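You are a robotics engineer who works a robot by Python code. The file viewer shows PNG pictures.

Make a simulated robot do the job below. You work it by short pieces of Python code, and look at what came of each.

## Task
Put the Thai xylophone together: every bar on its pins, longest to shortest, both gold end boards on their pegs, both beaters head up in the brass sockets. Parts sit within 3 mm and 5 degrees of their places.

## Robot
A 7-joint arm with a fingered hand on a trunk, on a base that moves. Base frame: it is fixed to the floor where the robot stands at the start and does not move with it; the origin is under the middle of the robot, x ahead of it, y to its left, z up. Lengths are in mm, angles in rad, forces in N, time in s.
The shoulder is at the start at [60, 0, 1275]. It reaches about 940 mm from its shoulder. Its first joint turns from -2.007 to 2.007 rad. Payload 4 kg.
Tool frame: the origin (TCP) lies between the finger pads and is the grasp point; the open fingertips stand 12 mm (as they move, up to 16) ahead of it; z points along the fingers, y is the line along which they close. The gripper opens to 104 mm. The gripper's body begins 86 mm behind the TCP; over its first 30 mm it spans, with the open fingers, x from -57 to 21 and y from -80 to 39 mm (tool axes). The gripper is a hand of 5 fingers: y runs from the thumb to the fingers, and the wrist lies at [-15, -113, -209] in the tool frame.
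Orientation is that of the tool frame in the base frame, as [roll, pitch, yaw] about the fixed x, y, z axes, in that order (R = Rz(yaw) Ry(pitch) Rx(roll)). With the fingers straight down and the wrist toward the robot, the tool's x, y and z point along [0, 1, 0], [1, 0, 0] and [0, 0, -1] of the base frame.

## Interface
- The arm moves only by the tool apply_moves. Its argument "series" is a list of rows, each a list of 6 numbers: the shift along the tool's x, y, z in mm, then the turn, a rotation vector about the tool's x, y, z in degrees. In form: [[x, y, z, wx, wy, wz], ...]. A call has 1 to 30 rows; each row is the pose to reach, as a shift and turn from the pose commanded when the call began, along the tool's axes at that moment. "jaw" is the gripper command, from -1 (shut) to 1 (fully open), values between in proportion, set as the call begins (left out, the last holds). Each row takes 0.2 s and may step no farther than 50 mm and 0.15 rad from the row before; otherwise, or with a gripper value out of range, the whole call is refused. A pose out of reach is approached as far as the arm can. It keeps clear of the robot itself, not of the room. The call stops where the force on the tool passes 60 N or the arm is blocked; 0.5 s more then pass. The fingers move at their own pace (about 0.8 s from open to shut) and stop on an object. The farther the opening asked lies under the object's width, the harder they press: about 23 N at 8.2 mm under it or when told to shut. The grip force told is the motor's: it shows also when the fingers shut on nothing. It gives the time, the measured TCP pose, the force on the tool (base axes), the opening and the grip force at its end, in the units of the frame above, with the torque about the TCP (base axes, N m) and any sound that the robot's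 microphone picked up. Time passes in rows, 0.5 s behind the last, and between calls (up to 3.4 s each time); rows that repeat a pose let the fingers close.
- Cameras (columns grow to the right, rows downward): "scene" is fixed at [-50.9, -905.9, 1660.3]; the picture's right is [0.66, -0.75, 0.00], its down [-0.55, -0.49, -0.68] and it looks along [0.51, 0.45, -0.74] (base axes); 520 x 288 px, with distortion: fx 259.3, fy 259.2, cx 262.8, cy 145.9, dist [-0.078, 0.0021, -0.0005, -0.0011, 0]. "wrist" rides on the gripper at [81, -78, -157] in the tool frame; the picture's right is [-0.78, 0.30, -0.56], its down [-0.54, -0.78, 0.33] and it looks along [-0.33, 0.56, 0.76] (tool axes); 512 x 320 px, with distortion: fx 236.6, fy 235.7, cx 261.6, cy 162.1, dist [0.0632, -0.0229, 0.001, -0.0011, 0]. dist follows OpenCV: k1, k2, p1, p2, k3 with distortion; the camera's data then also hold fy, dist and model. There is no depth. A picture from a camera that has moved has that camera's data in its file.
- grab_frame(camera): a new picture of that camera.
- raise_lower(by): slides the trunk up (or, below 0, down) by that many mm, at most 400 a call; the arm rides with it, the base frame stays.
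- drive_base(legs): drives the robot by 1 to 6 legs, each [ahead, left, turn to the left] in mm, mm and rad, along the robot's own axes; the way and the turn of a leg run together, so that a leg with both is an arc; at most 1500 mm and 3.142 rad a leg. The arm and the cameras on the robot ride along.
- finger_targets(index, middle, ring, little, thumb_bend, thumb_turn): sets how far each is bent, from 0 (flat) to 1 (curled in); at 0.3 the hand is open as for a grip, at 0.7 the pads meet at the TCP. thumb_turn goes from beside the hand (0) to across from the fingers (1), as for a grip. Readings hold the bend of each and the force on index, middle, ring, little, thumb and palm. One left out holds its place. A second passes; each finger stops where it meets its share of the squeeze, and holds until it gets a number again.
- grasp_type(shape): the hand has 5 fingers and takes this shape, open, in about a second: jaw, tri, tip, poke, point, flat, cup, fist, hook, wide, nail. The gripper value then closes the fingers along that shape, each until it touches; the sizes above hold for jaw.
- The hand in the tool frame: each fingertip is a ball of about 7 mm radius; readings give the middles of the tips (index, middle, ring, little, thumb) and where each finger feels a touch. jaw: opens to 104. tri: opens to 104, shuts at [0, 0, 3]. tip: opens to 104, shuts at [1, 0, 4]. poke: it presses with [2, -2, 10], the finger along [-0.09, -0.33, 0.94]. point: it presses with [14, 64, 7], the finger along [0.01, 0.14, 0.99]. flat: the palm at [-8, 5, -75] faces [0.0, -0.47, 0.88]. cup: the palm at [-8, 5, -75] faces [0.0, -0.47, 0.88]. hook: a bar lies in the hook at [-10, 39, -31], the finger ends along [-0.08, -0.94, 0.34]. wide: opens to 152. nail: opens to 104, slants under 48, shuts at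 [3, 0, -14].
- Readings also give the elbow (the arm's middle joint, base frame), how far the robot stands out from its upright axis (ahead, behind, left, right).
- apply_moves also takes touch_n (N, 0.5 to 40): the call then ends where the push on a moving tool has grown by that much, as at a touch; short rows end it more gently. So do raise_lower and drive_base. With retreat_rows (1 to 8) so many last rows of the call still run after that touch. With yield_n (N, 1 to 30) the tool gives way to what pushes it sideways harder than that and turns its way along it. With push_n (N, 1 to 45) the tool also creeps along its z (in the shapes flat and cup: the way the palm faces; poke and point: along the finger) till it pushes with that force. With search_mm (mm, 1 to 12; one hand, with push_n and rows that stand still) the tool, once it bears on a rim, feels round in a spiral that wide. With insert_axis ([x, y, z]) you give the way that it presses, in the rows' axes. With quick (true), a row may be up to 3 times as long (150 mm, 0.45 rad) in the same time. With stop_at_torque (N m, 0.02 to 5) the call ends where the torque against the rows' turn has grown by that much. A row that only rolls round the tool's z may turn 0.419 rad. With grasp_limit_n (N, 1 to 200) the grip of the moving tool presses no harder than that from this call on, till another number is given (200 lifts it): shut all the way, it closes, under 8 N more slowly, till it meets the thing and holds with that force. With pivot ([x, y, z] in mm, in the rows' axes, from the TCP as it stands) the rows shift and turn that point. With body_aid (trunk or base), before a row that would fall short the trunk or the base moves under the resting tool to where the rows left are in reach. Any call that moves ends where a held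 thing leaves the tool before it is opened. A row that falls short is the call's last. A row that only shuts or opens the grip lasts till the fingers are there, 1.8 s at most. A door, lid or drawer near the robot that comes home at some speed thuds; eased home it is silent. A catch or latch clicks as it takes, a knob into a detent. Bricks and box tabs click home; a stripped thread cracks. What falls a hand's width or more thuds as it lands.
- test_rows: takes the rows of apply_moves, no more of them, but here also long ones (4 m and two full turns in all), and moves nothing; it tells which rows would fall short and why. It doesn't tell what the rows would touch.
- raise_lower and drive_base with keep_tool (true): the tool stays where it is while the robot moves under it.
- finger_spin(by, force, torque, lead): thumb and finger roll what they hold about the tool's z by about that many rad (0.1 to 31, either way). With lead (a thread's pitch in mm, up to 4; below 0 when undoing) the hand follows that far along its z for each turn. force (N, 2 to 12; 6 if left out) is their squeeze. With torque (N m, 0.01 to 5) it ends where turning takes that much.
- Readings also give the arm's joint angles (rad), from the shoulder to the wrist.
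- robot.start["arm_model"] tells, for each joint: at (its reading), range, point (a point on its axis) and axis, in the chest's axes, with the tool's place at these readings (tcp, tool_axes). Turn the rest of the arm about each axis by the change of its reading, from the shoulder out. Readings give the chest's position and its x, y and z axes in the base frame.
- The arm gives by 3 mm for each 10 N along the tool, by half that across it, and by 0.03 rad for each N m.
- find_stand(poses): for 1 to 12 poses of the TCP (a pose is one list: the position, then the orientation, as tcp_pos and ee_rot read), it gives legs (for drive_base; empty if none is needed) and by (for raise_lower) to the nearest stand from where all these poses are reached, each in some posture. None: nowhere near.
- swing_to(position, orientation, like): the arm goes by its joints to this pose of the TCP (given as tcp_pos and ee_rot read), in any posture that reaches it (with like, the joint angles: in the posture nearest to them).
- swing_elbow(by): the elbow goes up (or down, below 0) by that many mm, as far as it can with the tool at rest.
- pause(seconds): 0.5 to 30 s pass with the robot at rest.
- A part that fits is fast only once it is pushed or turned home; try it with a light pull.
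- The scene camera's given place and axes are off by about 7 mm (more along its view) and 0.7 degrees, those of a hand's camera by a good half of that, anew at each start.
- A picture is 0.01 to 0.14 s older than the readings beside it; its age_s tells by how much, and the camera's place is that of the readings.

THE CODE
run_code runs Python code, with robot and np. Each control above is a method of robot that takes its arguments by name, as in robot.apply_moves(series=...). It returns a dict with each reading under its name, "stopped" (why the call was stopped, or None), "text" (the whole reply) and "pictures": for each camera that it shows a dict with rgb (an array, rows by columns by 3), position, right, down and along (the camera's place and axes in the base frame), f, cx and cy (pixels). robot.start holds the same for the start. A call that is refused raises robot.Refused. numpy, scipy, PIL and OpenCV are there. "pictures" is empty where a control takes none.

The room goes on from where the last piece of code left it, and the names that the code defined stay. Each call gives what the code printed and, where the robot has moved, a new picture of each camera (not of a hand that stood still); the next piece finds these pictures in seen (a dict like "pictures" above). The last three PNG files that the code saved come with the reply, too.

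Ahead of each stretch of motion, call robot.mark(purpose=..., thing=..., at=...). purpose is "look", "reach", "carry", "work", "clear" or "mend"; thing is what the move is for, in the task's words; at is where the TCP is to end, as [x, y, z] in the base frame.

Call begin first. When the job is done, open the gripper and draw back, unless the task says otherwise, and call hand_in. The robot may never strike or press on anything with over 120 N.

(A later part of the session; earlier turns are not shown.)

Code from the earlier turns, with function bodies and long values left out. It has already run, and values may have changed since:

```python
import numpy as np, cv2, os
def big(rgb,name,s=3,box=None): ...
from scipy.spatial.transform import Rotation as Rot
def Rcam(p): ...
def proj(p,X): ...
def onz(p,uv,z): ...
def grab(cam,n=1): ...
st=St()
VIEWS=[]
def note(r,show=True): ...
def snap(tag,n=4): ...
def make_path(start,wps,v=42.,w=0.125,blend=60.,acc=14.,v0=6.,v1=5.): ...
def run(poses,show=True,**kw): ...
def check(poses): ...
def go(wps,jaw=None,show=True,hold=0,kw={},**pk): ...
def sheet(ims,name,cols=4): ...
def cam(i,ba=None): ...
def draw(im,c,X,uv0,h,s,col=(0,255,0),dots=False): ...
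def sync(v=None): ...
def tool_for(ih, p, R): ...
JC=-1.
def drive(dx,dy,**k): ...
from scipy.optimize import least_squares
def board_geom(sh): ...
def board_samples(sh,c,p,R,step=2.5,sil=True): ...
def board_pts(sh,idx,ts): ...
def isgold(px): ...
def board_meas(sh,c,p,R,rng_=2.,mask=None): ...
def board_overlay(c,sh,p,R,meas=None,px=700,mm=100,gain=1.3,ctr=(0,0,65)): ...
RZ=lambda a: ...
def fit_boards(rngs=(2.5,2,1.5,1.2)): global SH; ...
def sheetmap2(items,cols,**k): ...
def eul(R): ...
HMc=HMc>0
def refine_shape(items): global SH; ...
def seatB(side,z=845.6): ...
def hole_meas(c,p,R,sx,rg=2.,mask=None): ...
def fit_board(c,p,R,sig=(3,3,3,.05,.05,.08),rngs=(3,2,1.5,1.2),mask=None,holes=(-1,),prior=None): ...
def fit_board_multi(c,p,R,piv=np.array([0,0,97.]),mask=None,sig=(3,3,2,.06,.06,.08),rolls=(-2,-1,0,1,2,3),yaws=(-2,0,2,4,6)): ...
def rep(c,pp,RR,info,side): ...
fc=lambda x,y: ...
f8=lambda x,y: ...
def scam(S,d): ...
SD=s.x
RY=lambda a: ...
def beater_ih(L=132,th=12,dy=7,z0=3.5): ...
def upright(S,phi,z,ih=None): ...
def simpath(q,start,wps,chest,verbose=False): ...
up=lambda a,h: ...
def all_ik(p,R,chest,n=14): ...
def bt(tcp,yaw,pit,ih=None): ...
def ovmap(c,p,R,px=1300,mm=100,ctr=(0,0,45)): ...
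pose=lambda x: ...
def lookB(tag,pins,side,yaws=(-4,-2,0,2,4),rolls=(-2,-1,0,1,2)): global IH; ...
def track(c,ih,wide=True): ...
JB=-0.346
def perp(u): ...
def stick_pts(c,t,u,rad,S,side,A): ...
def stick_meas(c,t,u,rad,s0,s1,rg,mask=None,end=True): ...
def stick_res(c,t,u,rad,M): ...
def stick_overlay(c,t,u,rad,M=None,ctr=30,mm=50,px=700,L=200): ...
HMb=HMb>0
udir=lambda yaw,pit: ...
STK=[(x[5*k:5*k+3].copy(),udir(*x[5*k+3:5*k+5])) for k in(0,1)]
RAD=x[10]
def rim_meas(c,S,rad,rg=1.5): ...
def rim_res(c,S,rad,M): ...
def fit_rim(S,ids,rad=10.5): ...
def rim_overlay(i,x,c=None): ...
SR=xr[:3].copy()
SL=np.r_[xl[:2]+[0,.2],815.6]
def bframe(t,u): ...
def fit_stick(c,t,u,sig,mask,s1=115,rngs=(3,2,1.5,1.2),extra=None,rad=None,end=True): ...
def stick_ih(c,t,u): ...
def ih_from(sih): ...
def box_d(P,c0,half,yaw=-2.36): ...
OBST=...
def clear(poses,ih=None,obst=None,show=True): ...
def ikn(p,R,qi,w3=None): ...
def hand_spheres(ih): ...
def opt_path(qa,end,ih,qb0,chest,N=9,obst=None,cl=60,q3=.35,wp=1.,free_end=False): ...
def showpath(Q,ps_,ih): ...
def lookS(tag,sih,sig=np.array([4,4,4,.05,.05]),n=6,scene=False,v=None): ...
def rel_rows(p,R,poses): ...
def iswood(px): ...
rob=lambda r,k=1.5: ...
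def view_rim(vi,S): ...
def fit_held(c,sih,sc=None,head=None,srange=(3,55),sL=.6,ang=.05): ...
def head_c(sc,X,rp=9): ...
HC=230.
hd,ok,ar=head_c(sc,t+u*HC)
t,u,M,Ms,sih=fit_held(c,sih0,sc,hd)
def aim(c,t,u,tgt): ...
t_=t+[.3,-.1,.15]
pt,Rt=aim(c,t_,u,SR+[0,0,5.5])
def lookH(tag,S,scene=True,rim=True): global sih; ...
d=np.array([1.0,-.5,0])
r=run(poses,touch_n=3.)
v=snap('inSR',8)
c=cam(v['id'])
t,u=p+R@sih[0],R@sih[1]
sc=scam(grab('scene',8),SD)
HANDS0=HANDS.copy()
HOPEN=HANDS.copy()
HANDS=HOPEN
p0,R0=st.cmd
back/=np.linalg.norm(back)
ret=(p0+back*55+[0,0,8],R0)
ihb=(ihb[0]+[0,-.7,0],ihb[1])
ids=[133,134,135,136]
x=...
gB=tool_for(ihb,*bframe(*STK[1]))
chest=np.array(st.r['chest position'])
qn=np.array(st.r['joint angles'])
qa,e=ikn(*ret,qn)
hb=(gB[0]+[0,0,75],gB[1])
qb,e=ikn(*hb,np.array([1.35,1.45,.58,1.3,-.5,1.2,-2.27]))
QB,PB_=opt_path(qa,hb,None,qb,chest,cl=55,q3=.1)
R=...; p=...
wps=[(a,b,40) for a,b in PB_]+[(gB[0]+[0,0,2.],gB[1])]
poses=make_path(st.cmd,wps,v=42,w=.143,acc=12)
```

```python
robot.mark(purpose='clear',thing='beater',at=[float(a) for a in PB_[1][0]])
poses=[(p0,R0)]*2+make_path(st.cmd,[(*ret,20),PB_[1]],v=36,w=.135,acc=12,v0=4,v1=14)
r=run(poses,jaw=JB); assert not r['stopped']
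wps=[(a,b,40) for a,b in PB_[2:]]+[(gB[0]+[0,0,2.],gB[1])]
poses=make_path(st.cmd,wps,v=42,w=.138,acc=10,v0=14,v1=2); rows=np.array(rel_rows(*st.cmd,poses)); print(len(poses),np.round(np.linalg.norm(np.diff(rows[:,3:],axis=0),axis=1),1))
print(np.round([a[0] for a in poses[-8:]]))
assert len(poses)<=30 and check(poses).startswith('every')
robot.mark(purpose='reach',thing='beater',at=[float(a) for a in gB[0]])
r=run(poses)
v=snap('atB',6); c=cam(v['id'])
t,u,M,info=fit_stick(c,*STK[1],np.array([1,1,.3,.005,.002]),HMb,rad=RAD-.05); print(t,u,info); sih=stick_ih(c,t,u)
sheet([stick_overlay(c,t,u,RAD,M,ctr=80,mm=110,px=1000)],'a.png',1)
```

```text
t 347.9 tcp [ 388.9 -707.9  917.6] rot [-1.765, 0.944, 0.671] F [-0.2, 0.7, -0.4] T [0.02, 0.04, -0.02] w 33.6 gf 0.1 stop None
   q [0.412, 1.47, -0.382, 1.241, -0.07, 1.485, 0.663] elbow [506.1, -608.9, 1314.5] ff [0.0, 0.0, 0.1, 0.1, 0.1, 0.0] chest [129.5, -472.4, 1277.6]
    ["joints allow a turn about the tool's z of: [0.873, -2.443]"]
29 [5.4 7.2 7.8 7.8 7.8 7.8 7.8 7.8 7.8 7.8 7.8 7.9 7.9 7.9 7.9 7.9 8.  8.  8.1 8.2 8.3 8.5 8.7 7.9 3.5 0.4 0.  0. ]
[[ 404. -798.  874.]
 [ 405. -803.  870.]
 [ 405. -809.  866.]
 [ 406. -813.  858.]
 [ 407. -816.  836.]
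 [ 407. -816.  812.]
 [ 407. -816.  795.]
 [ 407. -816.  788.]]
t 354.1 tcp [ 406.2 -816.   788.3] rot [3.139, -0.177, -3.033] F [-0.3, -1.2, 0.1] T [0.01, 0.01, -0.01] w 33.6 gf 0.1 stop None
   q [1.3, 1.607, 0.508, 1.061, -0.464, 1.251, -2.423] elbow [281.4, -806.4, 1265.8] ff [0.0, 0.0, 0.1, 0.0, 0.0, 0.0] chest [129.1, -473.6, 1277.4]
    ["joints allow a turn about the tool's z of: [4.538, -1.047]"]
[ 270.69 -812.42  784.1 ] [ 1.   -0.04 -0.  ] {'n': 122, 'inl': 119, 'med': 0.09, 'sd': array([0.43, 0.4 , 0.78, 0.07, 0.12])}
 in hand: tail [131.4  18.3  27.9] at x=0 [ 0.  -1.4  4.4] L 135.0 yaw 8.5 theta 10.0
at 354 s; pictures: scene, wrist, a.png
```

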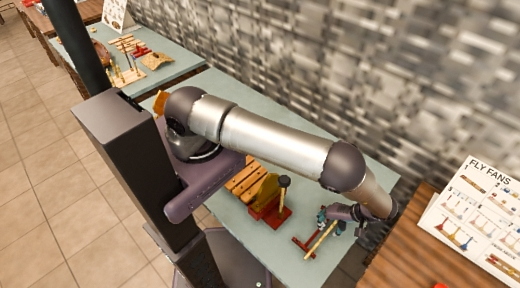

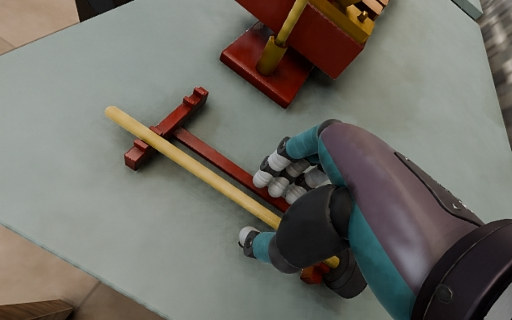

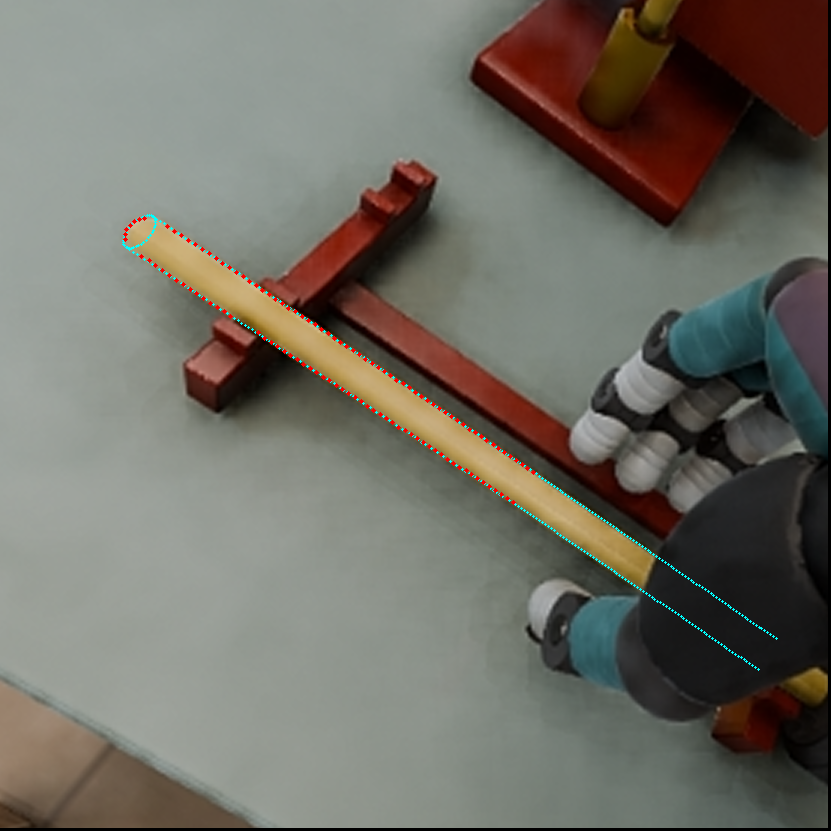

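```python
sync(); p0,R0=st.cmd
r=run([(p0+[0,0,-2.3],R0)])
r=note(robot.apply_moves(series=[[0]*6]*5,jaw=JC,grasp_limit_n=7.))
print(np.array(r['fingertips']).tolist())
v=snap('gripB',6); c=cam(v['id']); sync()
t,u,M,info=fit_stick(c,*STK[1],np.array([.5,3,.3,.03,.003]),HMc,rngs=(5,3,2,1.2),rad=RAD-.05); print(t,u,info); sih=stick_ih(c,t,u)
sheet([stick_overlay(c,t,u,RAD,M,ctr=100,mm=120,px=1200,L=218)],'a.png',1)
```

```text
t 354.6 tcp [ 405.9 -815.6  786.1] rot [3.139, -0.177, -3.033] F [0.5, 0.3, 0.2] T [0.0, -0.03, 0.03] w 33.6 gf 0.2 stop None
   q [1.299, 1.613, 0.508, 1.056, -0.464, 1.251, -2.424] elbow [281.7, -807.1, 1262.6] ff [0.1, 0.0, 0.1, 0.0, 0.1, 0.0] chest [129.0, -473.6, 1277.4]
    ["joints allow a turn about the tool's z of: [4.538, -1.047]"]
t 356.9 tcp [ 407.  -816.7  786.6] rot [3.139, -0.177, -3.033] F [0.3, -0.1, 0.6] T [-0.01, 0.01, 0.0] w 4.5 gf 7.1 stop None
   q [1.299, 1.614, 0.506, 1.054, -0.464, 1.25, -2.424] elbow [281.5, -807.1, 1263.3] ff [4.0, 0.9, 1.7, 0.0, 6.1, 0.0] chest [129.0, -473.6, 1277.4]
    ['mean force: [-0.09, 0.38, 0.26]', 'touch: [[6.5, 3.2, 4.0], [-10.1, 0.7, 2.2], [-26.8, -2.0, -0.7], -, [-1.1, -7.3, 3.1]]', "joints allow a turn about the tool's z of: [4.538, -1.047]"]
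[[5.6, 8.1, 4.3], [-10.7, 7.2, 3.9], [-27.1, 3.7, 0.9], [-41.4, 4.3, -12.4], [0.0, -13.2, 3.3]]
[ 272.01 -814.3   786.15] [ 1.   -0.05 -0.  ] {'n': 127, 'inl': 119, 'med': 0.08, 'sd': array([0.46, 0.42, 0.81, 0.09, 0.17])}
 in hand: tail [131.6  17.   23.7] at x=0 [ 0.  -3.8  0.1] L 135.3 yaw 9.0 theta 10.0
at 357 s; pictures: scene, wrist, a.png
```

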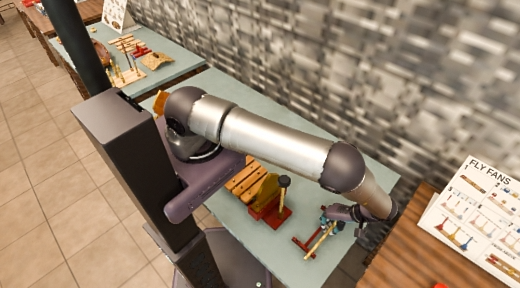

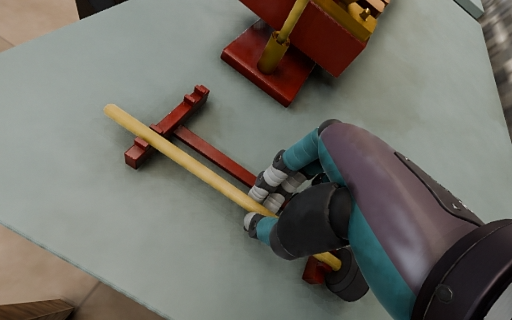

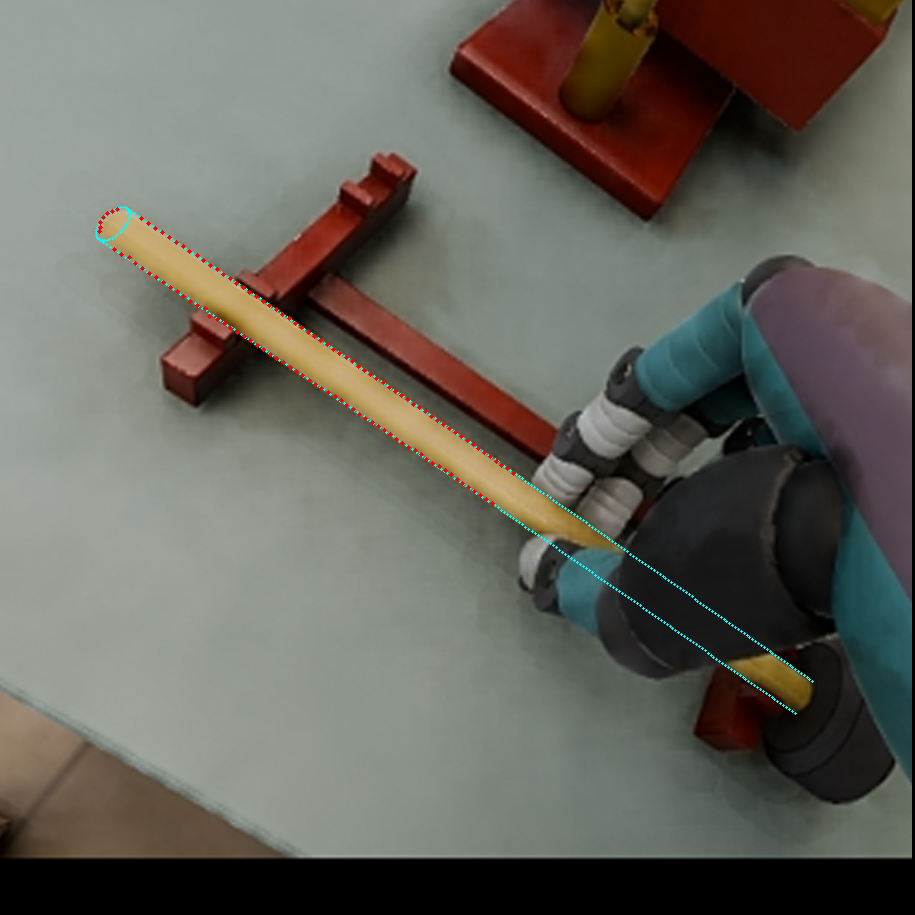

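```python
p,R=c['tool']; d=t-c['position']; tt=c['position']+d*(783.5-c['position'][2])/d[2]; print('tail on rack',tt)
g=t+u*135; d=g-c['position']; gg=c['position']+d*(783.2-c['position'][2])/d[2]; uu=(gg-tt)/np.linalg.norm(gg-tt)
sih=stick_ih(c,tt,uu)
big(VIEWS[116]['rgb'],'a.png',6,box=(240,0,480,160)); big(VIEWS[113]['rgb'],'b.png',6,box=(220,0,480,160))
print(np.round(cam(116)['position']),np.round(cam(113)['position']),np.round(cam(117)['position']))
IHb=ih_from(sih)
for ys in(-60,0):
    chest=np.array([129,ys,1278.])
    for phi in(-125,-140,-150):
        uH=upright(SL,phi,773,IHb); qb,e=ikn(*uH,np.array([-.9,1.4,-.3,1.4,-.3,1.5,1.2])); o=clear([uH],None,show=False); print(ys,phi,np.round(qb,2),round(e,2),o['boardL'],np.round(uH[0]+uH[1]@[-15,-113,-209]),np.round(uH[0]+uH[1]@[81,-78,-157]))
```

```text
tail on rack [ 270.61 -812.97  783.5 ]
 in hand: tail [132.4  18.5  26.5] at x=0 [ 0.  -2.3  3.1] L 136.0 yaw 8.9 theta 9.9
[ 289.   -4. 1184.] [ 299.   -6. 1130.] [ 292. -303. 1184.]
-60 -125 [-1.23  1.51 -0.2   1.27 -0.31  1.62  1.25] 0.0 (26, 0, 2) [408. 366. 977.] [403. 326. 869.]
-60 -140 [-1.12  1.53 -0.21  1.2  -0.16  1.7   1.27] 0.0 (20, 0, 2) [465. 349. 977.] [451. 312. 869.]
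-60 -150 [-1.02  1.54 -0.2   1.18 -0.09  1.74  1.31] 0.0 (14, 0, 8) [501. 329. 977.] [480. 296. 869.]
0 -125 [-1.18  1.47 -0.19  1.46 -0.36  1.46  1.3 ] 0.0 (26, 0, 2) [408. 366. 977.] [403. 326. 869.]
0 -140 [-1.07  1.49 -0.23  1.4  -0.21  1.54  1.27] 0.0 (20, 0, 2) [465. 349. 977.] [451. 312. 869.]
0 -150 [-0.99  1.5  -0.23  1.36 -0.12  1.58  1.28] 0.0 (14, 0, 8) [501. 329. 977.] [480. 296. 869.]
at 357 s; pictures: a.png, b.png
```

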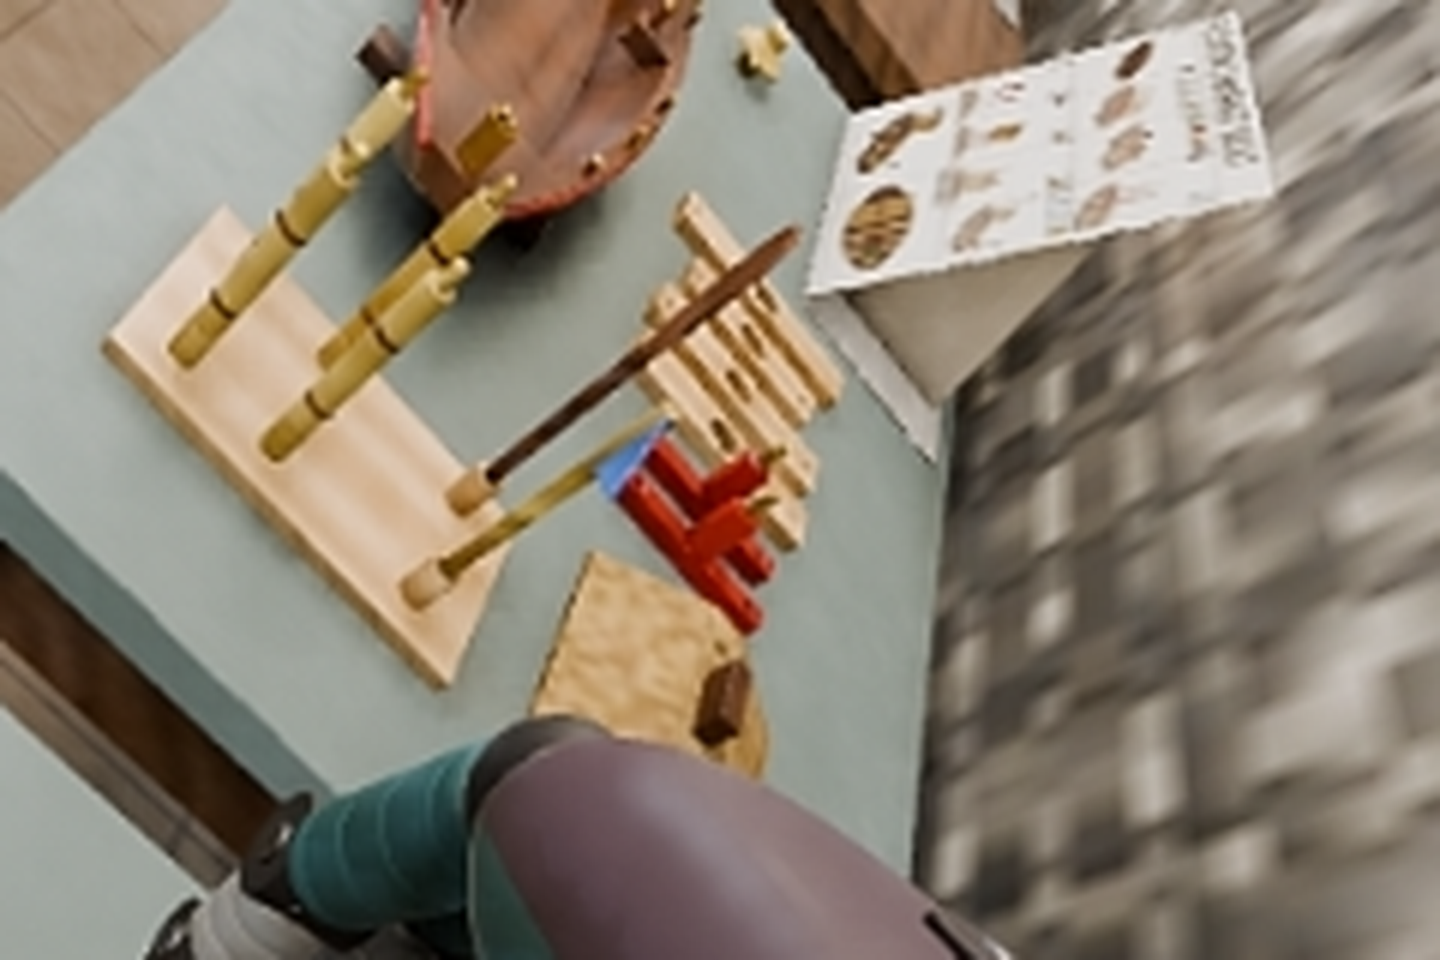

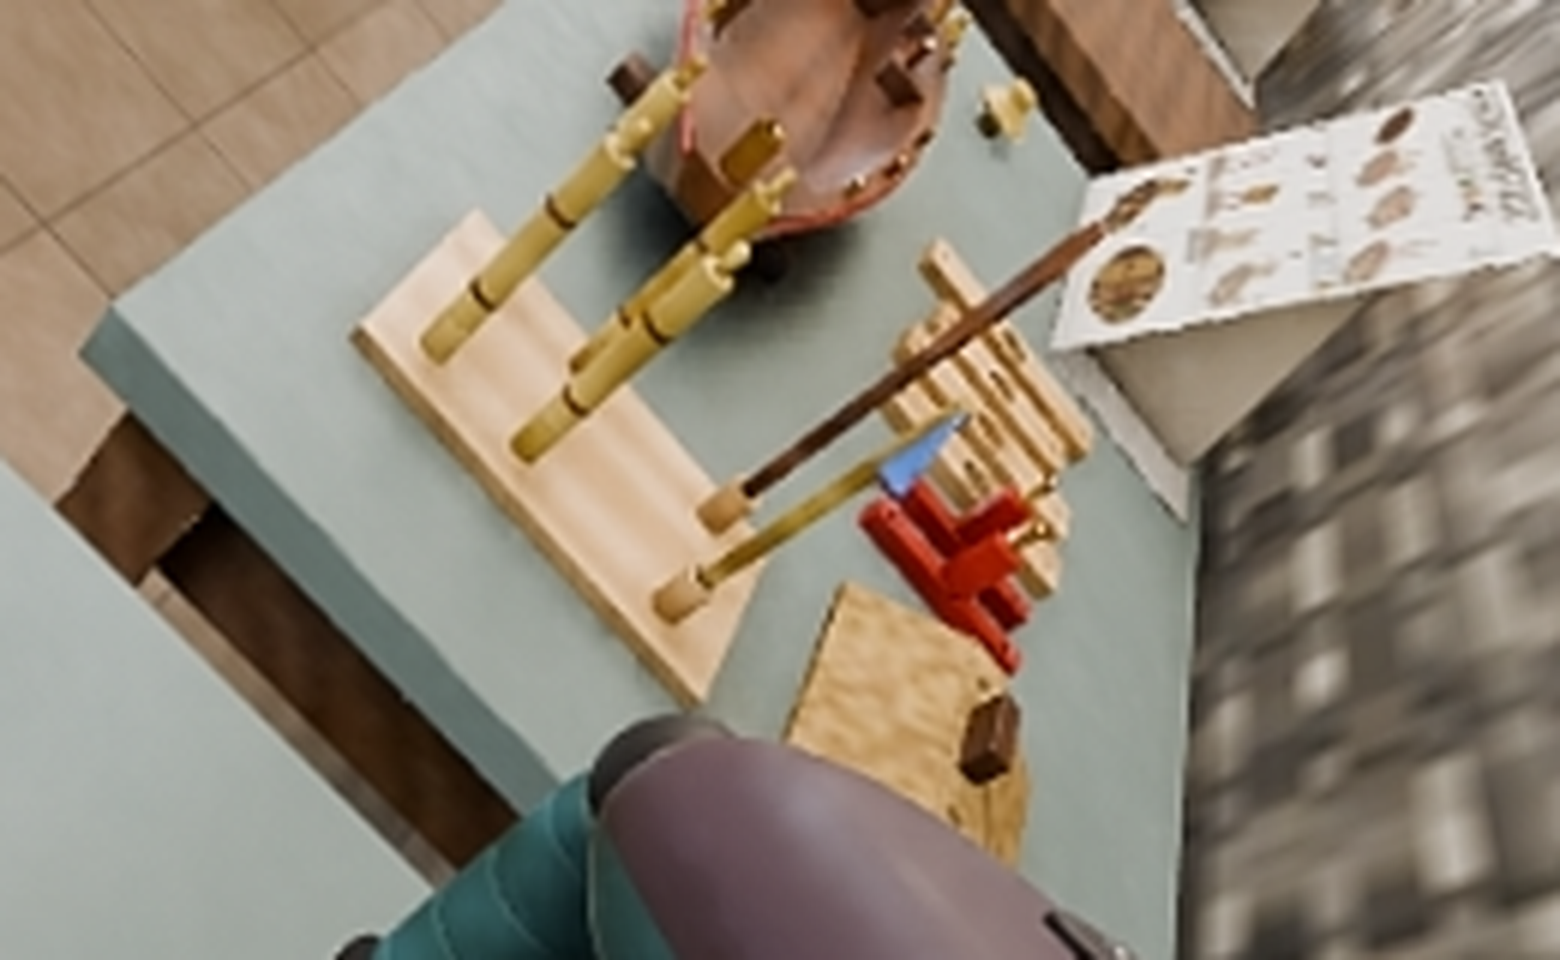

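```python
fb6=lambda x,y:np.array([220+(x+.5)/6-.5,(y+.5)/6-.5]); print(np.round(onz(cam(113),[fb6(440,350),fb6(530,448),fb6(672,608),fb6(112,303)],765)))
OBST['poles']=([430,640,880],[170,80,130]); OBST.pop('headB'); HANDS=HANDS0
GL=136.; GP=np.array([0,-1.9,3.2])
sync(); p0,R0=st.cmd; chest=np.array(st.r['chest position']); qn=np.array(st.r['joint angles'])
DY=440.; PHI=-132
qa,e=ikn(p0+[0,0,85],R0,qn)
pre=upright(np.array([520,160-DY]),PHI,875,IHb); qb,e=ikn(*pre,np.array([-.8,1.2,-.3,1.5,-.3,1.4,1.2])); print(np.round(qb,2),e)
QC,PC=opt_path(qa,pre,IHb,qb,chest,cl=75,q3=0.,N=10); showpath(QC,PC,IHb)
wps=[(a,b,40) for a,b in PC[:-1]]+[pre]
poses=make_path(st.cmd,wps,v=38,w=.135,acc=7,v0=3); print(len(poses)); clear(poses[5:],IHb); print(check(poses))
clear([(pre[0]+[0,y,0],pre[1]) for y in np.linspace(0,DY+20,20)],IHb)
```

```text
[[336. 660. 765.]
 [401. 660. 765.]
 [509. 655. 765.]
 [224. 500. 765.]]
[-1.08  1.45 -0.52  1.06 -0.27  1.78  0.86] 0.00394803837284797
   [ 407. -817.  871.] tail [ 271. -813.  869.] yaw -3 pitch -0 [ 1.35  1.41  0.56  1.24 -0.45  1.3  -2.37]
   [ 462. -798.  893.] tail [ 328. -775.  901.] yaw -11 pitch -4 [ 1.14  1.27  0.47  1.36 -0.43  1.08 -2.  ]
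   [ 512. -774.  916.] tail [ 384. -728.  920.] yaw -21 pitch -2 [ 0.9   1.16  0.36  1.44 -0.44  0.92 -1.6 ]
   [ 551. -740.  938.] tail [ 434. -671.  932.] yaw -32 pitch 2 [ 0.64  1.09  0.22  1.45 -0.45  0.88 -1.19]
   [ 578. -694.  957.] tail [ 481. -600.  936.] yaw -46 pitch 9 [ 0.39  1.08  0.09  1.41 -0.42  0.93 -0.77]
   [ 594. -637.  972.] tail [ 523. -529.  929.] yaw -59 pitch 19 [ 0.16  1.1  -0.03  1.35 -0.38  1.05 -0.36]
   [ 599. -572.  983.] tail [ 552. -466.  911.] yaw -68 pitch 32 [-0.07  1.14 -0.15  1.3  -0.34  1.19  0.01]
   [ 595. -503.  991.] tail [ 567. -415.  891.] yaw -74 pitch 48 [-0.3   1.19 -0.24  1.26 -0.31  1.33  0.36]
   [ 582. -430.  998.] tail [ 568. -371.  876.] yaw -80 pitch 64 [-0.53  1.24 -0.31  1.22 -0.3   1.48  0.67]
   [ 559. -355. 1005.] tail [ 554. -327.  871.] yaw -88 pitch 78 [-0.77  1.31 -0.36  1.15 -0.32  1.64  0.88]
   [ 524. -279. 1011.] tail [ 520. -280.  875.] yaw -125 pitch 90 [-1.    1.41 -0.36  1.06 -0.4   1.81  0.95]
30
{'boardR': (60, 7, 17), 'blockR': (80, 7, 17), 'bars': (35, 24, 17), 'rack': (70, 0, 29), 'beatR': (69, 4, 17), 'headR': (79, 4, 17)}
every row is in reach
fingertips at the last pose, as now bent (base frame): [[527.0, -284.0, 1004.0], [526.0, -287.0, 1021.0], [525.0, -286.0, 1038.0], [535.0, -282.0, 1054.0], [512.0, -271.0, 1013.0]]
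{'boardL': (76, 13, 5), 'blockL': (66, 16, 17), 'bars': (22, 13, 17)}
at 357 s; pictures: scene, wrist
```

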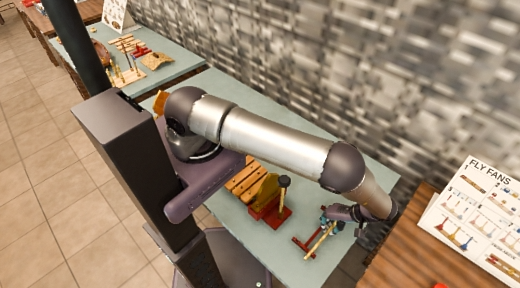

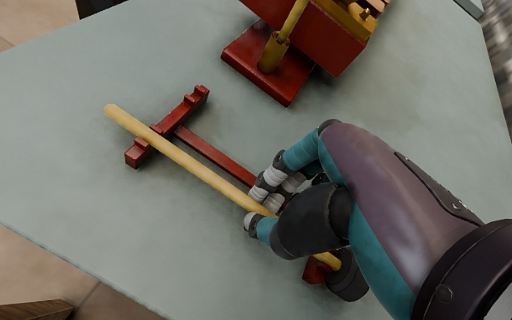

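```python
wps=[(a+[0,0,20*k/10],b,40) for k,(a,b) in enumerate(PC[:-1])]+[(pre[0]+[0,0,20],pre[1])]
poses=make_path(st.cmd,wps,v=39,w=.135,acc=7,v0=1.5); print(len(poses),np.round([a[0][2] for a in poses[:5]])); clear(poses[5:],IHb)
assert len(poses)<=30 and check(poses).startswith('every')
robot.mark(purpose='carry',thing='beater',at=[float(a) for a in upright(SL,PHI,773,IHb)[0]])
r=run(poses,grasp_limit_n=12.); print(np.array(r['fingertips']).tolist())
v=snap('preB',8); c=cam(v['id'])
t,u,M,Ms,s1=fit_held(c,sih)
sc=scam(grab('scene',8),SD); hd,ok,ar=head_c(sc,t+u*HC); print(hd-proj(sc,t+u*HC)[0],ok,ar)
sheet([np.clip(stick_overlay(c,t,u,RAD,M,ctr=100,mm=120,px=1000,L=218)*1.3,0,255).astype(np.uint8),stick_overlay(sc,t,u,RAD,None,ctr=100,mm=150,px=800,L=230)],'a.png',2)
```

```text
31 [791. 802. 820. 844. 866.]
{'boardR': (61, 7, 17), 'blockR': (85, 7, 17), 'bars': (42, 25, 17), 'rack': (67, 0, 29), 'beatR': (69, 5, 17), 'headR': (74, 5, 17)}
Traceback (most recent call last):
  File "code126", line 3, in <module>
    assert len(poses)<=30 and check(poses).startswith('every')
           ^^^^^^^^^^^^^^^^^^^^^^^^^^^^^^^^^^^^^^^^^^^^^^^^^^^
AssertionError
at 357 s; pictures: none, as the robot has not moved
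```

```python
poses=make_path(st.cmd,wps,v=41,w=.14,acc=7,v0=1.5); print(len(poses),np.round([a[0][2] for a in poses[:5]]))
assert len(poses)<=30 and check(poses).startswith('every')
robot.mark(purpose='carry',thing='beater',at=[float(a) for a in upright(SL,PHI,773,IHb)[0]])
r=run(poses,grasp_limit_n=12.); print(np.array(r['fingertips']).tolist())
v=snap('preB',8); c=cam(v['id'])
t,u,M,Ms,s1=fit_held(c,sih)
sc=scam(grab('scene',8),SD); hd,ok,ar=head_c(sc,t+u*HC); print(hd-proj(sc,t+u*HC)[0],ok,ar)
sheet([np.clip(stick_overlay(c,t,u,RAD,M,ctr=100,mm=120,px=1000,L=218)*1.3,0,255).astype(np.uint8),stick_overlay(sc,t,u,RAD,None,ctr=100,mm=150,px=800,L=230)],'a.png',2)
```

```text
30 [791. 803. 821. 845. 867.]
t 364.3 tcp [ 523.8 -277.  1032.4] rot [-2.435, 1.34, 1.531] F [-0.3, -0.1, -0.2] T [0.04, 0.0, -0.01] w 3.6 gf 11.3 stop None
   q [-0.925, 1.342, -0.222, 1.089, -0.522, 1.848, 1.012] elbow [393.0, -197.9, 1361.6] ff [7.3, 2.0, 2.2, 0.1, 11.5, 0.0] chest [129.1, -469.6, 1279.3]
    ['touch: [[6.8, 4.3, 4.2], [-9.3, 0.9, 0.9], [-26.7, -2.2, -3.2], -, [-0.9, -6.7, 2.4]]', "joints allow a turn about the tool's z of: [0.349, -2.443]"]
[[5.6, 8.1, 4.3], [-9.8, 5.8, 2.7], [-28.3, 2.0, -0.1], [-41.8, 3.7, -12.1], [0.5, -11.8, 3.5]]
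[ 517.2  -280.53  895.34] lean deg [1.66 1.14] sd [1.36 4.52 0.63] dr [-0.16  0.  ] 111 0 None
 in hand: tail [131.7  17.3  31.4] at x=0 [ 0.  -1.8  3.2] L 136.0 yaw 8.3 theta 11.9
[-1.97  0.8 ] True 154.265625
at 364 s; pictures: scene, wrist, a.png
```

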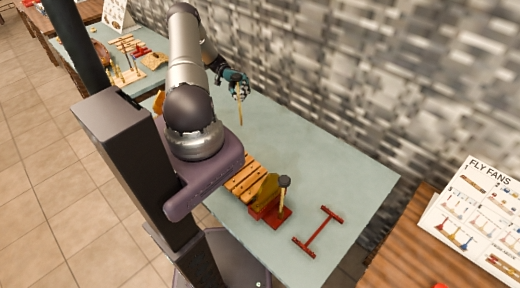

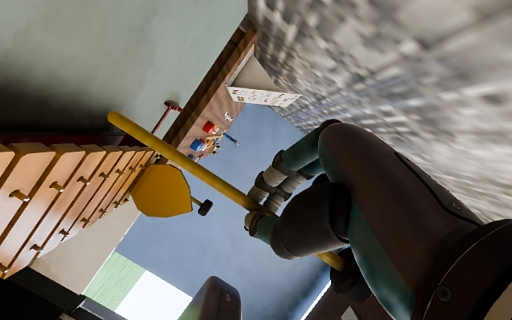

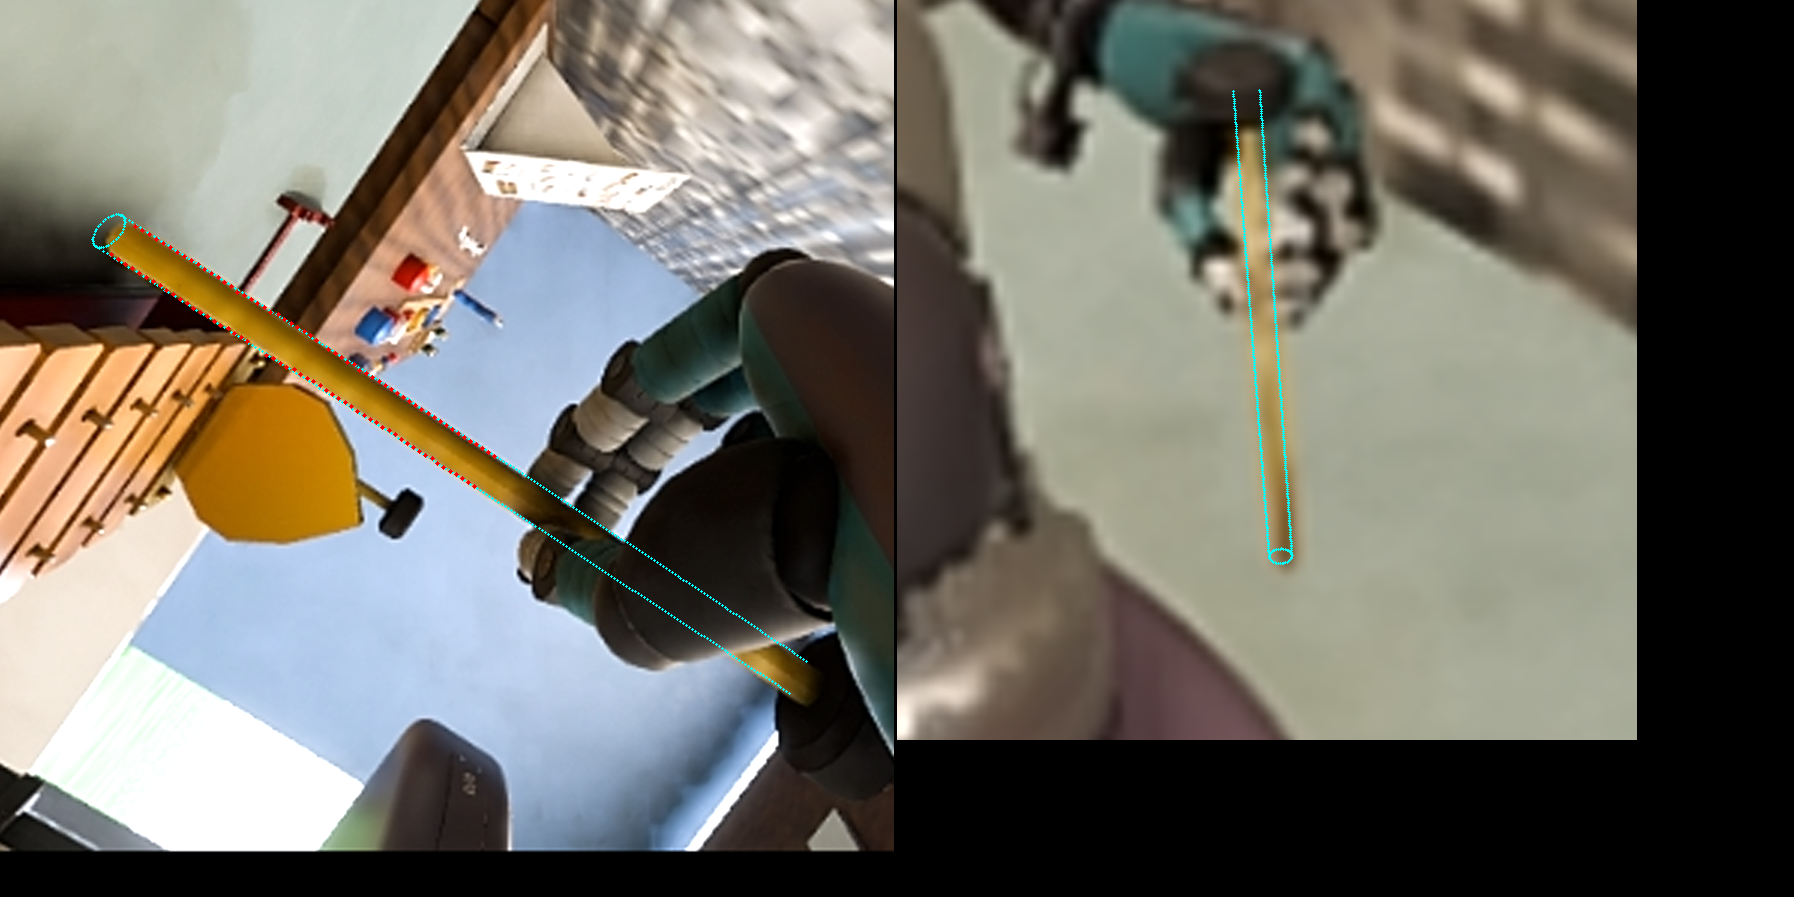

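```python
def mk_ih(yaw,th):
    u=RZ(yaw)@np.array([-np.cos(np.radians(th)),0,-np.sin(np.radians(th))]); return GP-GL*u,u
t,u,M,Ms,s1=fit_held(c,mk_ih(10,14.5))
t,u,M,Ms,s2=fit_held(c,s1,sc,None,srange=(3,100))
sih=s1; IHb=ih_from(sih)
sheet([np.clip(stick_overlay(c,t,u,RAD,M,ctr=5,mm=35,px=700,L=218)*1.3,0,255).astype(np.uint8),stick_overlay(sc,t,u,RAD,Ms,ctr=100,mm=150,px=800,L=230)],'a.png',2)
r=drive(0,DY); print(np.array(r['fingertips']).tolist())
c=cam(VIEWS[-1]['id']); t,u,M,Ms,sih=fit_held(c,sih); IHb=ih_from(sih)
hov=upright(SL,PHI,826,IHb); p0,R0=st.cmd
wps=[(hov[0]+[10,10,32],hov[1],35),hov]
poses=make_path(st.cmd,wps,v=28,w=.11,acc=7,v1=3); print(len(poses)); o=clear(poses,IHb); print(check(poses)); print(np.round([p+R@IHb[0] for p,R in poses]))
```

```text
[ 515.35 -286.67  895.67] lean deg [2.44 3.74] sd [0.37 1.14 0.52] dr [-0.08  0.  ] 108 7 None
 in hand: tail [129.9  20.   36.9] at x=0 [ 0.  -1.9  3.2] L 136.0 yaw 9.5 theta 14.4
[ 515.35 -286.69  895.67] lean deg [2.45 3.76] sd [0.32 0.96 0.45] dr [-0.08 -0.11] 108 7 14
 in hand: tail [129.9  20.   37. ] at x=0 [ 0.  -1.9  3.2] L 136.0 yaw 9.6 theta 14.4
t 367.3 tcp [ 521.1  157.7 1032.6] rot [-2.435, 1.34, 1.531] F [0.3, -0.1, 0.1] T [-0.01, -0.01, 0.0] w 3.7 gf 11.8 stop None
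   q [-0.923, 1.34, -0.222, 1.094, -0.522, 1.847, 1.012] elbow [388.3, 235.9, 1360.3] ff [7.9, 1.6, 2.0, 0.0, 11.8, 0.0] chest [126.3, -32.9, 1279.5]
    ['touch: [[6.2, 3.0, 3.6], [-9.1, 0.8, 1.6], [-25.9, -2.0, -1.8], -, [-1.1, -7.2, 3.2]]']
[123.9, -35.7, 0.002]
[[5.6, 8.1, 4.3], [-9.8, 5.8, 2.7], [-27.1, 1.5, 0.2], [-41.8, 3.7, -12.1], [0.5, -11.8, 3.5]]
[509.82 149.46 896.02] lean deg [3.26 3.24] sd [0.38 1.13 0.53] dr [-0.12  0.  ] 109 7 None
 in hand: tail [130.3  17.6  37.5] at x=0 [ 0.  -2.   3.3] L 136.1 yaw 8.5 theta 14.6
10
{'table': (61, 9, 17), 'boardL': (30, 9, 2), 'blockL': (29, 9, 17)}
every row is in reach
fingertips at the last pose, as now bent (base frame): [[380.0, 135.0, 954.0], [378.0, 132.0, 970.0], [376.0, 132.0, 988.0], [384.0, 135.0, 1005.0], [365.0, 147.0, 963.0]]
[[502. 149. 894.]
 [489. 149. 890.]
 [471. 149. 884.]
 [449. 149. 878.]
 [426. 149. 871.]
 [403. 148. 863.]
 [387. 146. 852.]
 [378. 143. 841.]
 [374. 140. 831.]
 [373. 138. 826.]]
at 367 s; pictures: scene, wrist, a.png
```

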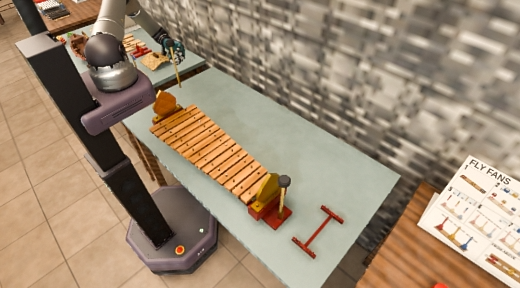

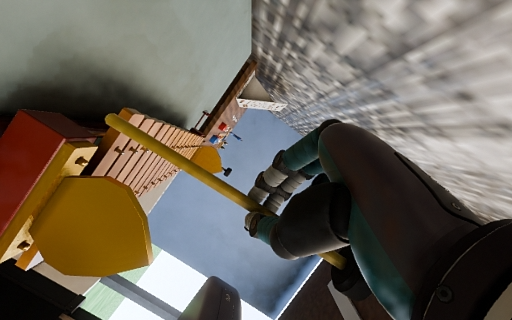

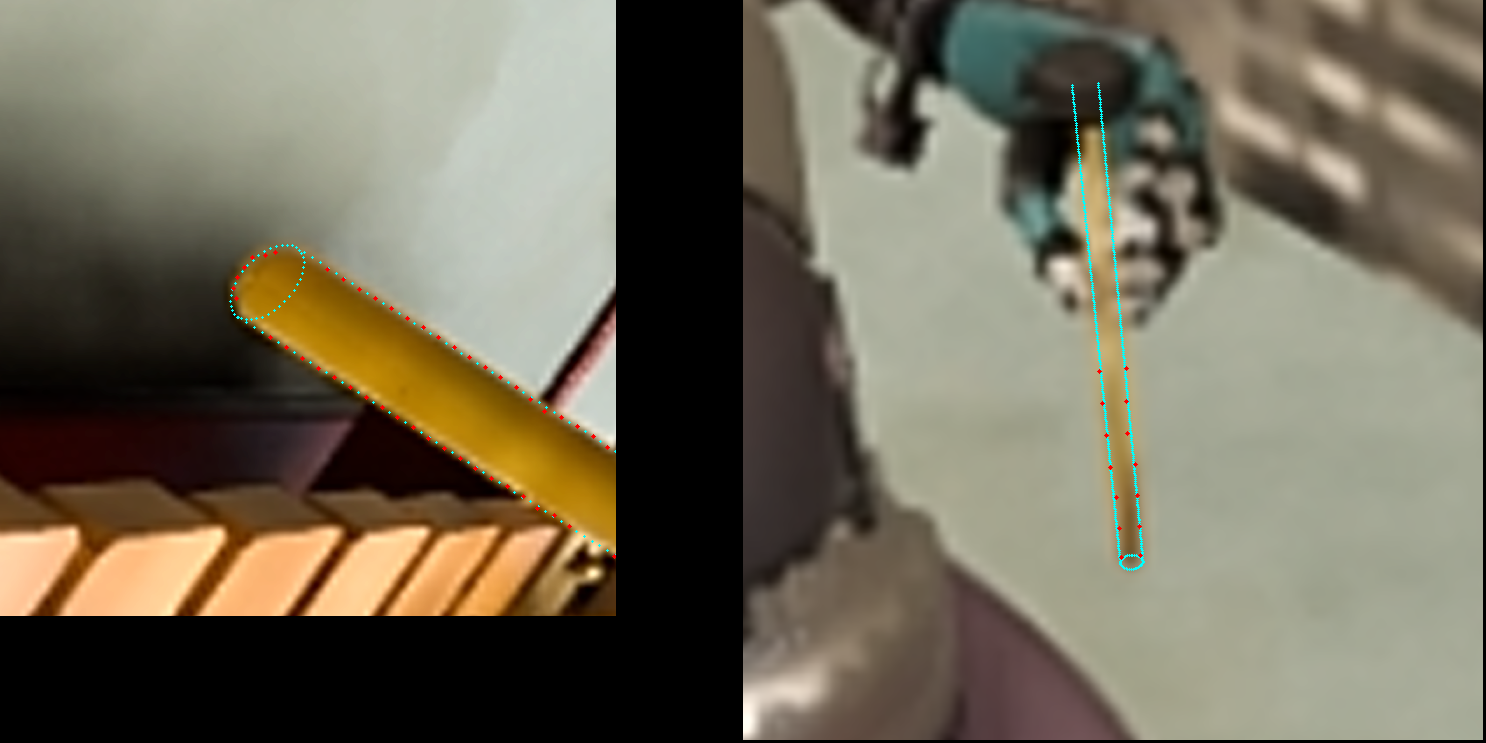

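```python
r=go(wps,v=28,w=.11,acc=7,v1=3); print(np.array(r['fingertips']).tolist())
c,t,u=lookH('overSL',SL,scene=False)
sc=scam(grab('scene',8),SD); sheet([stick_overlay(sc,t,u,RAD,None,ctr=100,mm=170,px=800,L=230)],'b.png',1)
```

```text
t 369.7 tcp [375.9 142.1 961.9] rot [-2.627, 1.275, 1.33] F [0.0, -0.1, 0.4] T [0.0, 0.03, 0.0] w 4.0 gf 11.8 stop None
   q [-1.1, 1.307, -0.134, 1.475, -0.335, 1.569, 1.36] elbow [336.7, 268.2, 1371.8] ff [8.1, 1.5, 2.0, 0.0, 11.7, 0.0] chest [125.9, -33.2, 1279.5]
    ['touch: [[6.5, 3.2, 3.8], [-9.4, 1.7, 1.3], [-26.8, -2.0, -1.3], -, [-0.8, -7.9, 3.3]]', "joints allow a turn about the tool's z of: [0.698, -3.491]"]
[[5.6, 8.1, 4.3], [-9.8, 5.8, 2.7], [-27.1, 1.5, 0.2], [-41.8, 3.7, -12.1], [0.5, -11.8, 3.5]]
view corr [ 0.45 -0.11 -0.14 -0.16 -0.23  0.01] n 33 med 0.17
[373.69 139.82 824.69] lean deg [-0.24  0.49] sd [0.36 1.09 0.6 ] dr [0.07 0.  ] 110 5 None
 in hand: tail [129.8  18.5  38.2] at x=0 [ 0.  -2.2  3.3] L 136.0 yaw 9.1 theta 14.9
wrist only [0.97 1.48 9.09]
at 370 s; pictures: scene, wrist, a.png, b.png
```

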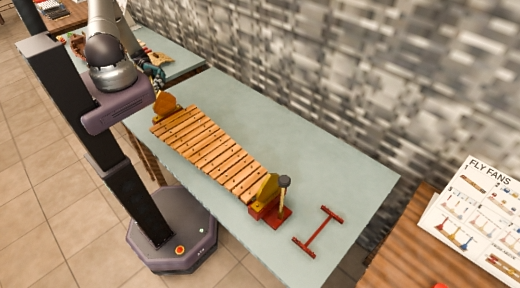

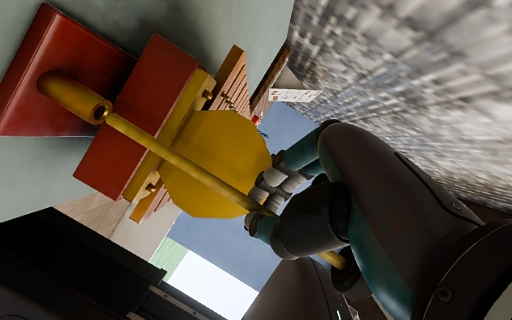

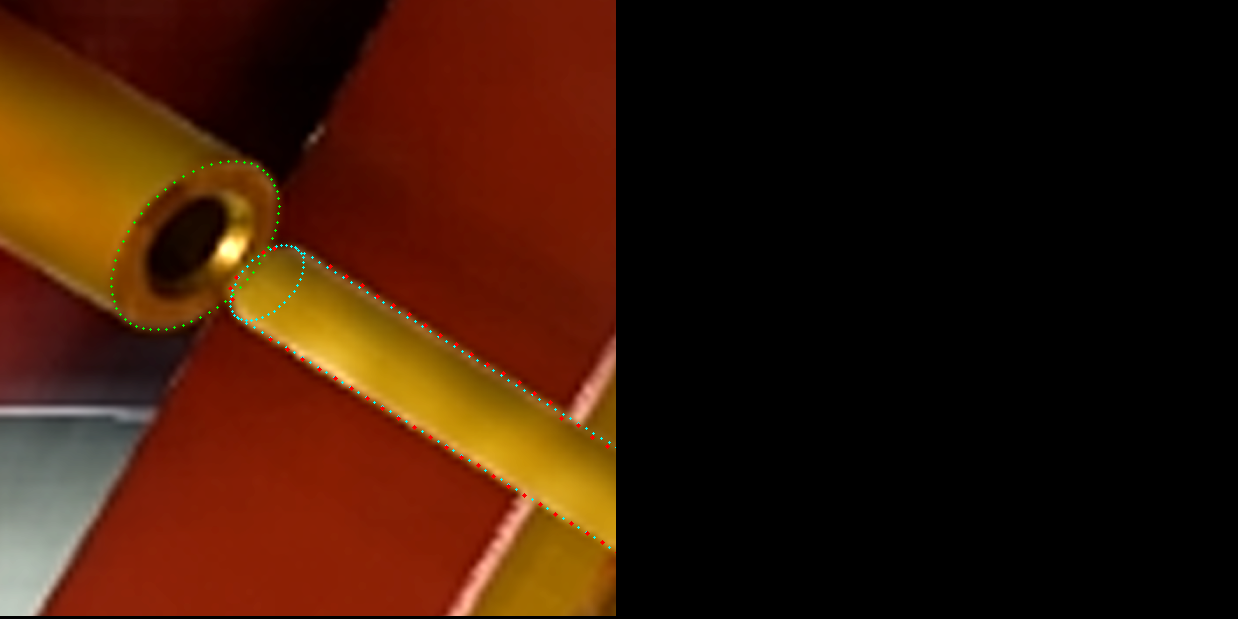

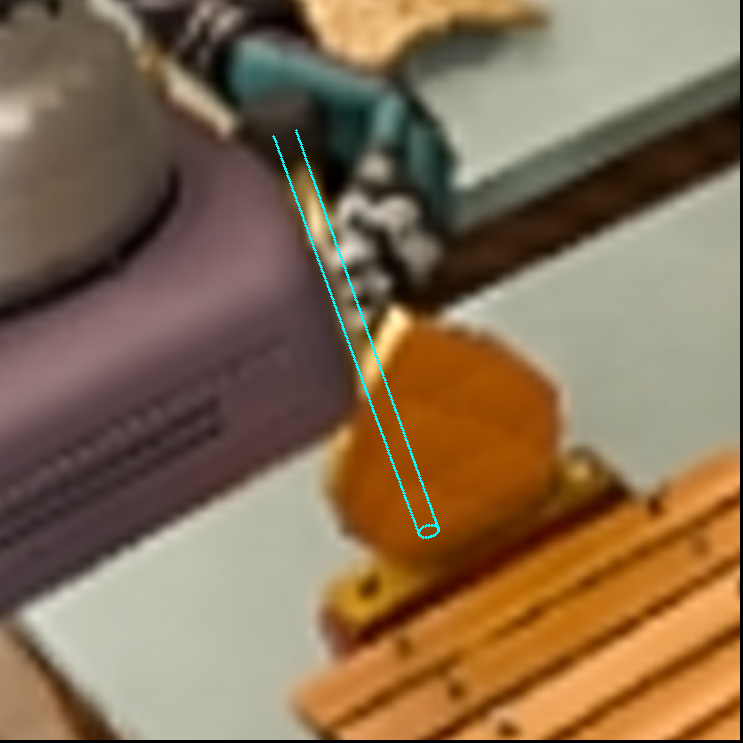

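```python
sync(); p0,R0=st.cmd; d=np.array([-.85,-1.15,0])
poses=[(p0+d+[0,0,-z],R0) for z in(2.5,5.5,8,10.5,13,17,22,27,32,37,42,46,49,51.5,54,56)]
print(check(poses))
r=run(poses,touch_n=3.); print(np.array(r['fingertips']).tolist(),'sunk',p0[2]-r['tcp_pos'][2])
v=snap('inSL',8); c=cam(v['id']); p,R=c['tool']; t,u=p+R@sih[0],R@sih[1]; print('tail by hand',t-SL)
sheet([np.clip(stick_overlay(c,t,u,RAD,None,ctr=110,mm=125,px=1300,L=218)*1.3,0,255).astype(np.uint8)],'a.png',1)
```

```text
every row is in reach
fingertips at the last pose, as now bent (base frame): [[379.0, 133.0, 898.0], [377.0, 131.0, 914.0], [375.0, 131.0, 932.0], [383.0, 134.0, 949.0], [364.0, 146.0, 907.0]]
t 373.4 tcp [374.7 139.1 912.8] rot [-2.627, 1.275, 1.33] F [-0.5, 0.0, 1.5] T [-0.03, -0.02, -0.01] w 2.8 gf 12.1 stop stopped in row 16: the force on the tool changed by as much as was asked; the commanded pose now lies on the row's line, as far along as the tool got
   q [-1.096, 1.44, -0.129, 1.375, -0.323, 1.538, 1.377] elbow [342.8, 274.4, 1325.5] ff [8.4, 0.6, 2.0, 0.0, 10.7, 0.0] chest [125.8, -33.3, 1279.5]
    ['touch: [[6.0, 3.2, 4.3], [-9.7, 0.9, 0.8], [-26.0, -2.1, -2.0], -, [-1.7, -7.0, 2.9]]', "joints allow a turn about the tool's z of: [0.698, -3.491]", "stopped in row 16: the force on the tool changed by as much as was asked; the commanded pose now lies on the row's line, as far along as the tool got"]
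[[5.6, 8.1, 4.3], [-12.0, 5.9, 3.8], [-27.1, 1.5, 0.2], [-41.8, 3.7, -12.1], [0.3, -12.2, 2.1]] sunk 48.3669343775465
tail by hand [ -0.79  -0.89 -40.3 ]
at 373 s; pictures: scene, wrist, a.png
```

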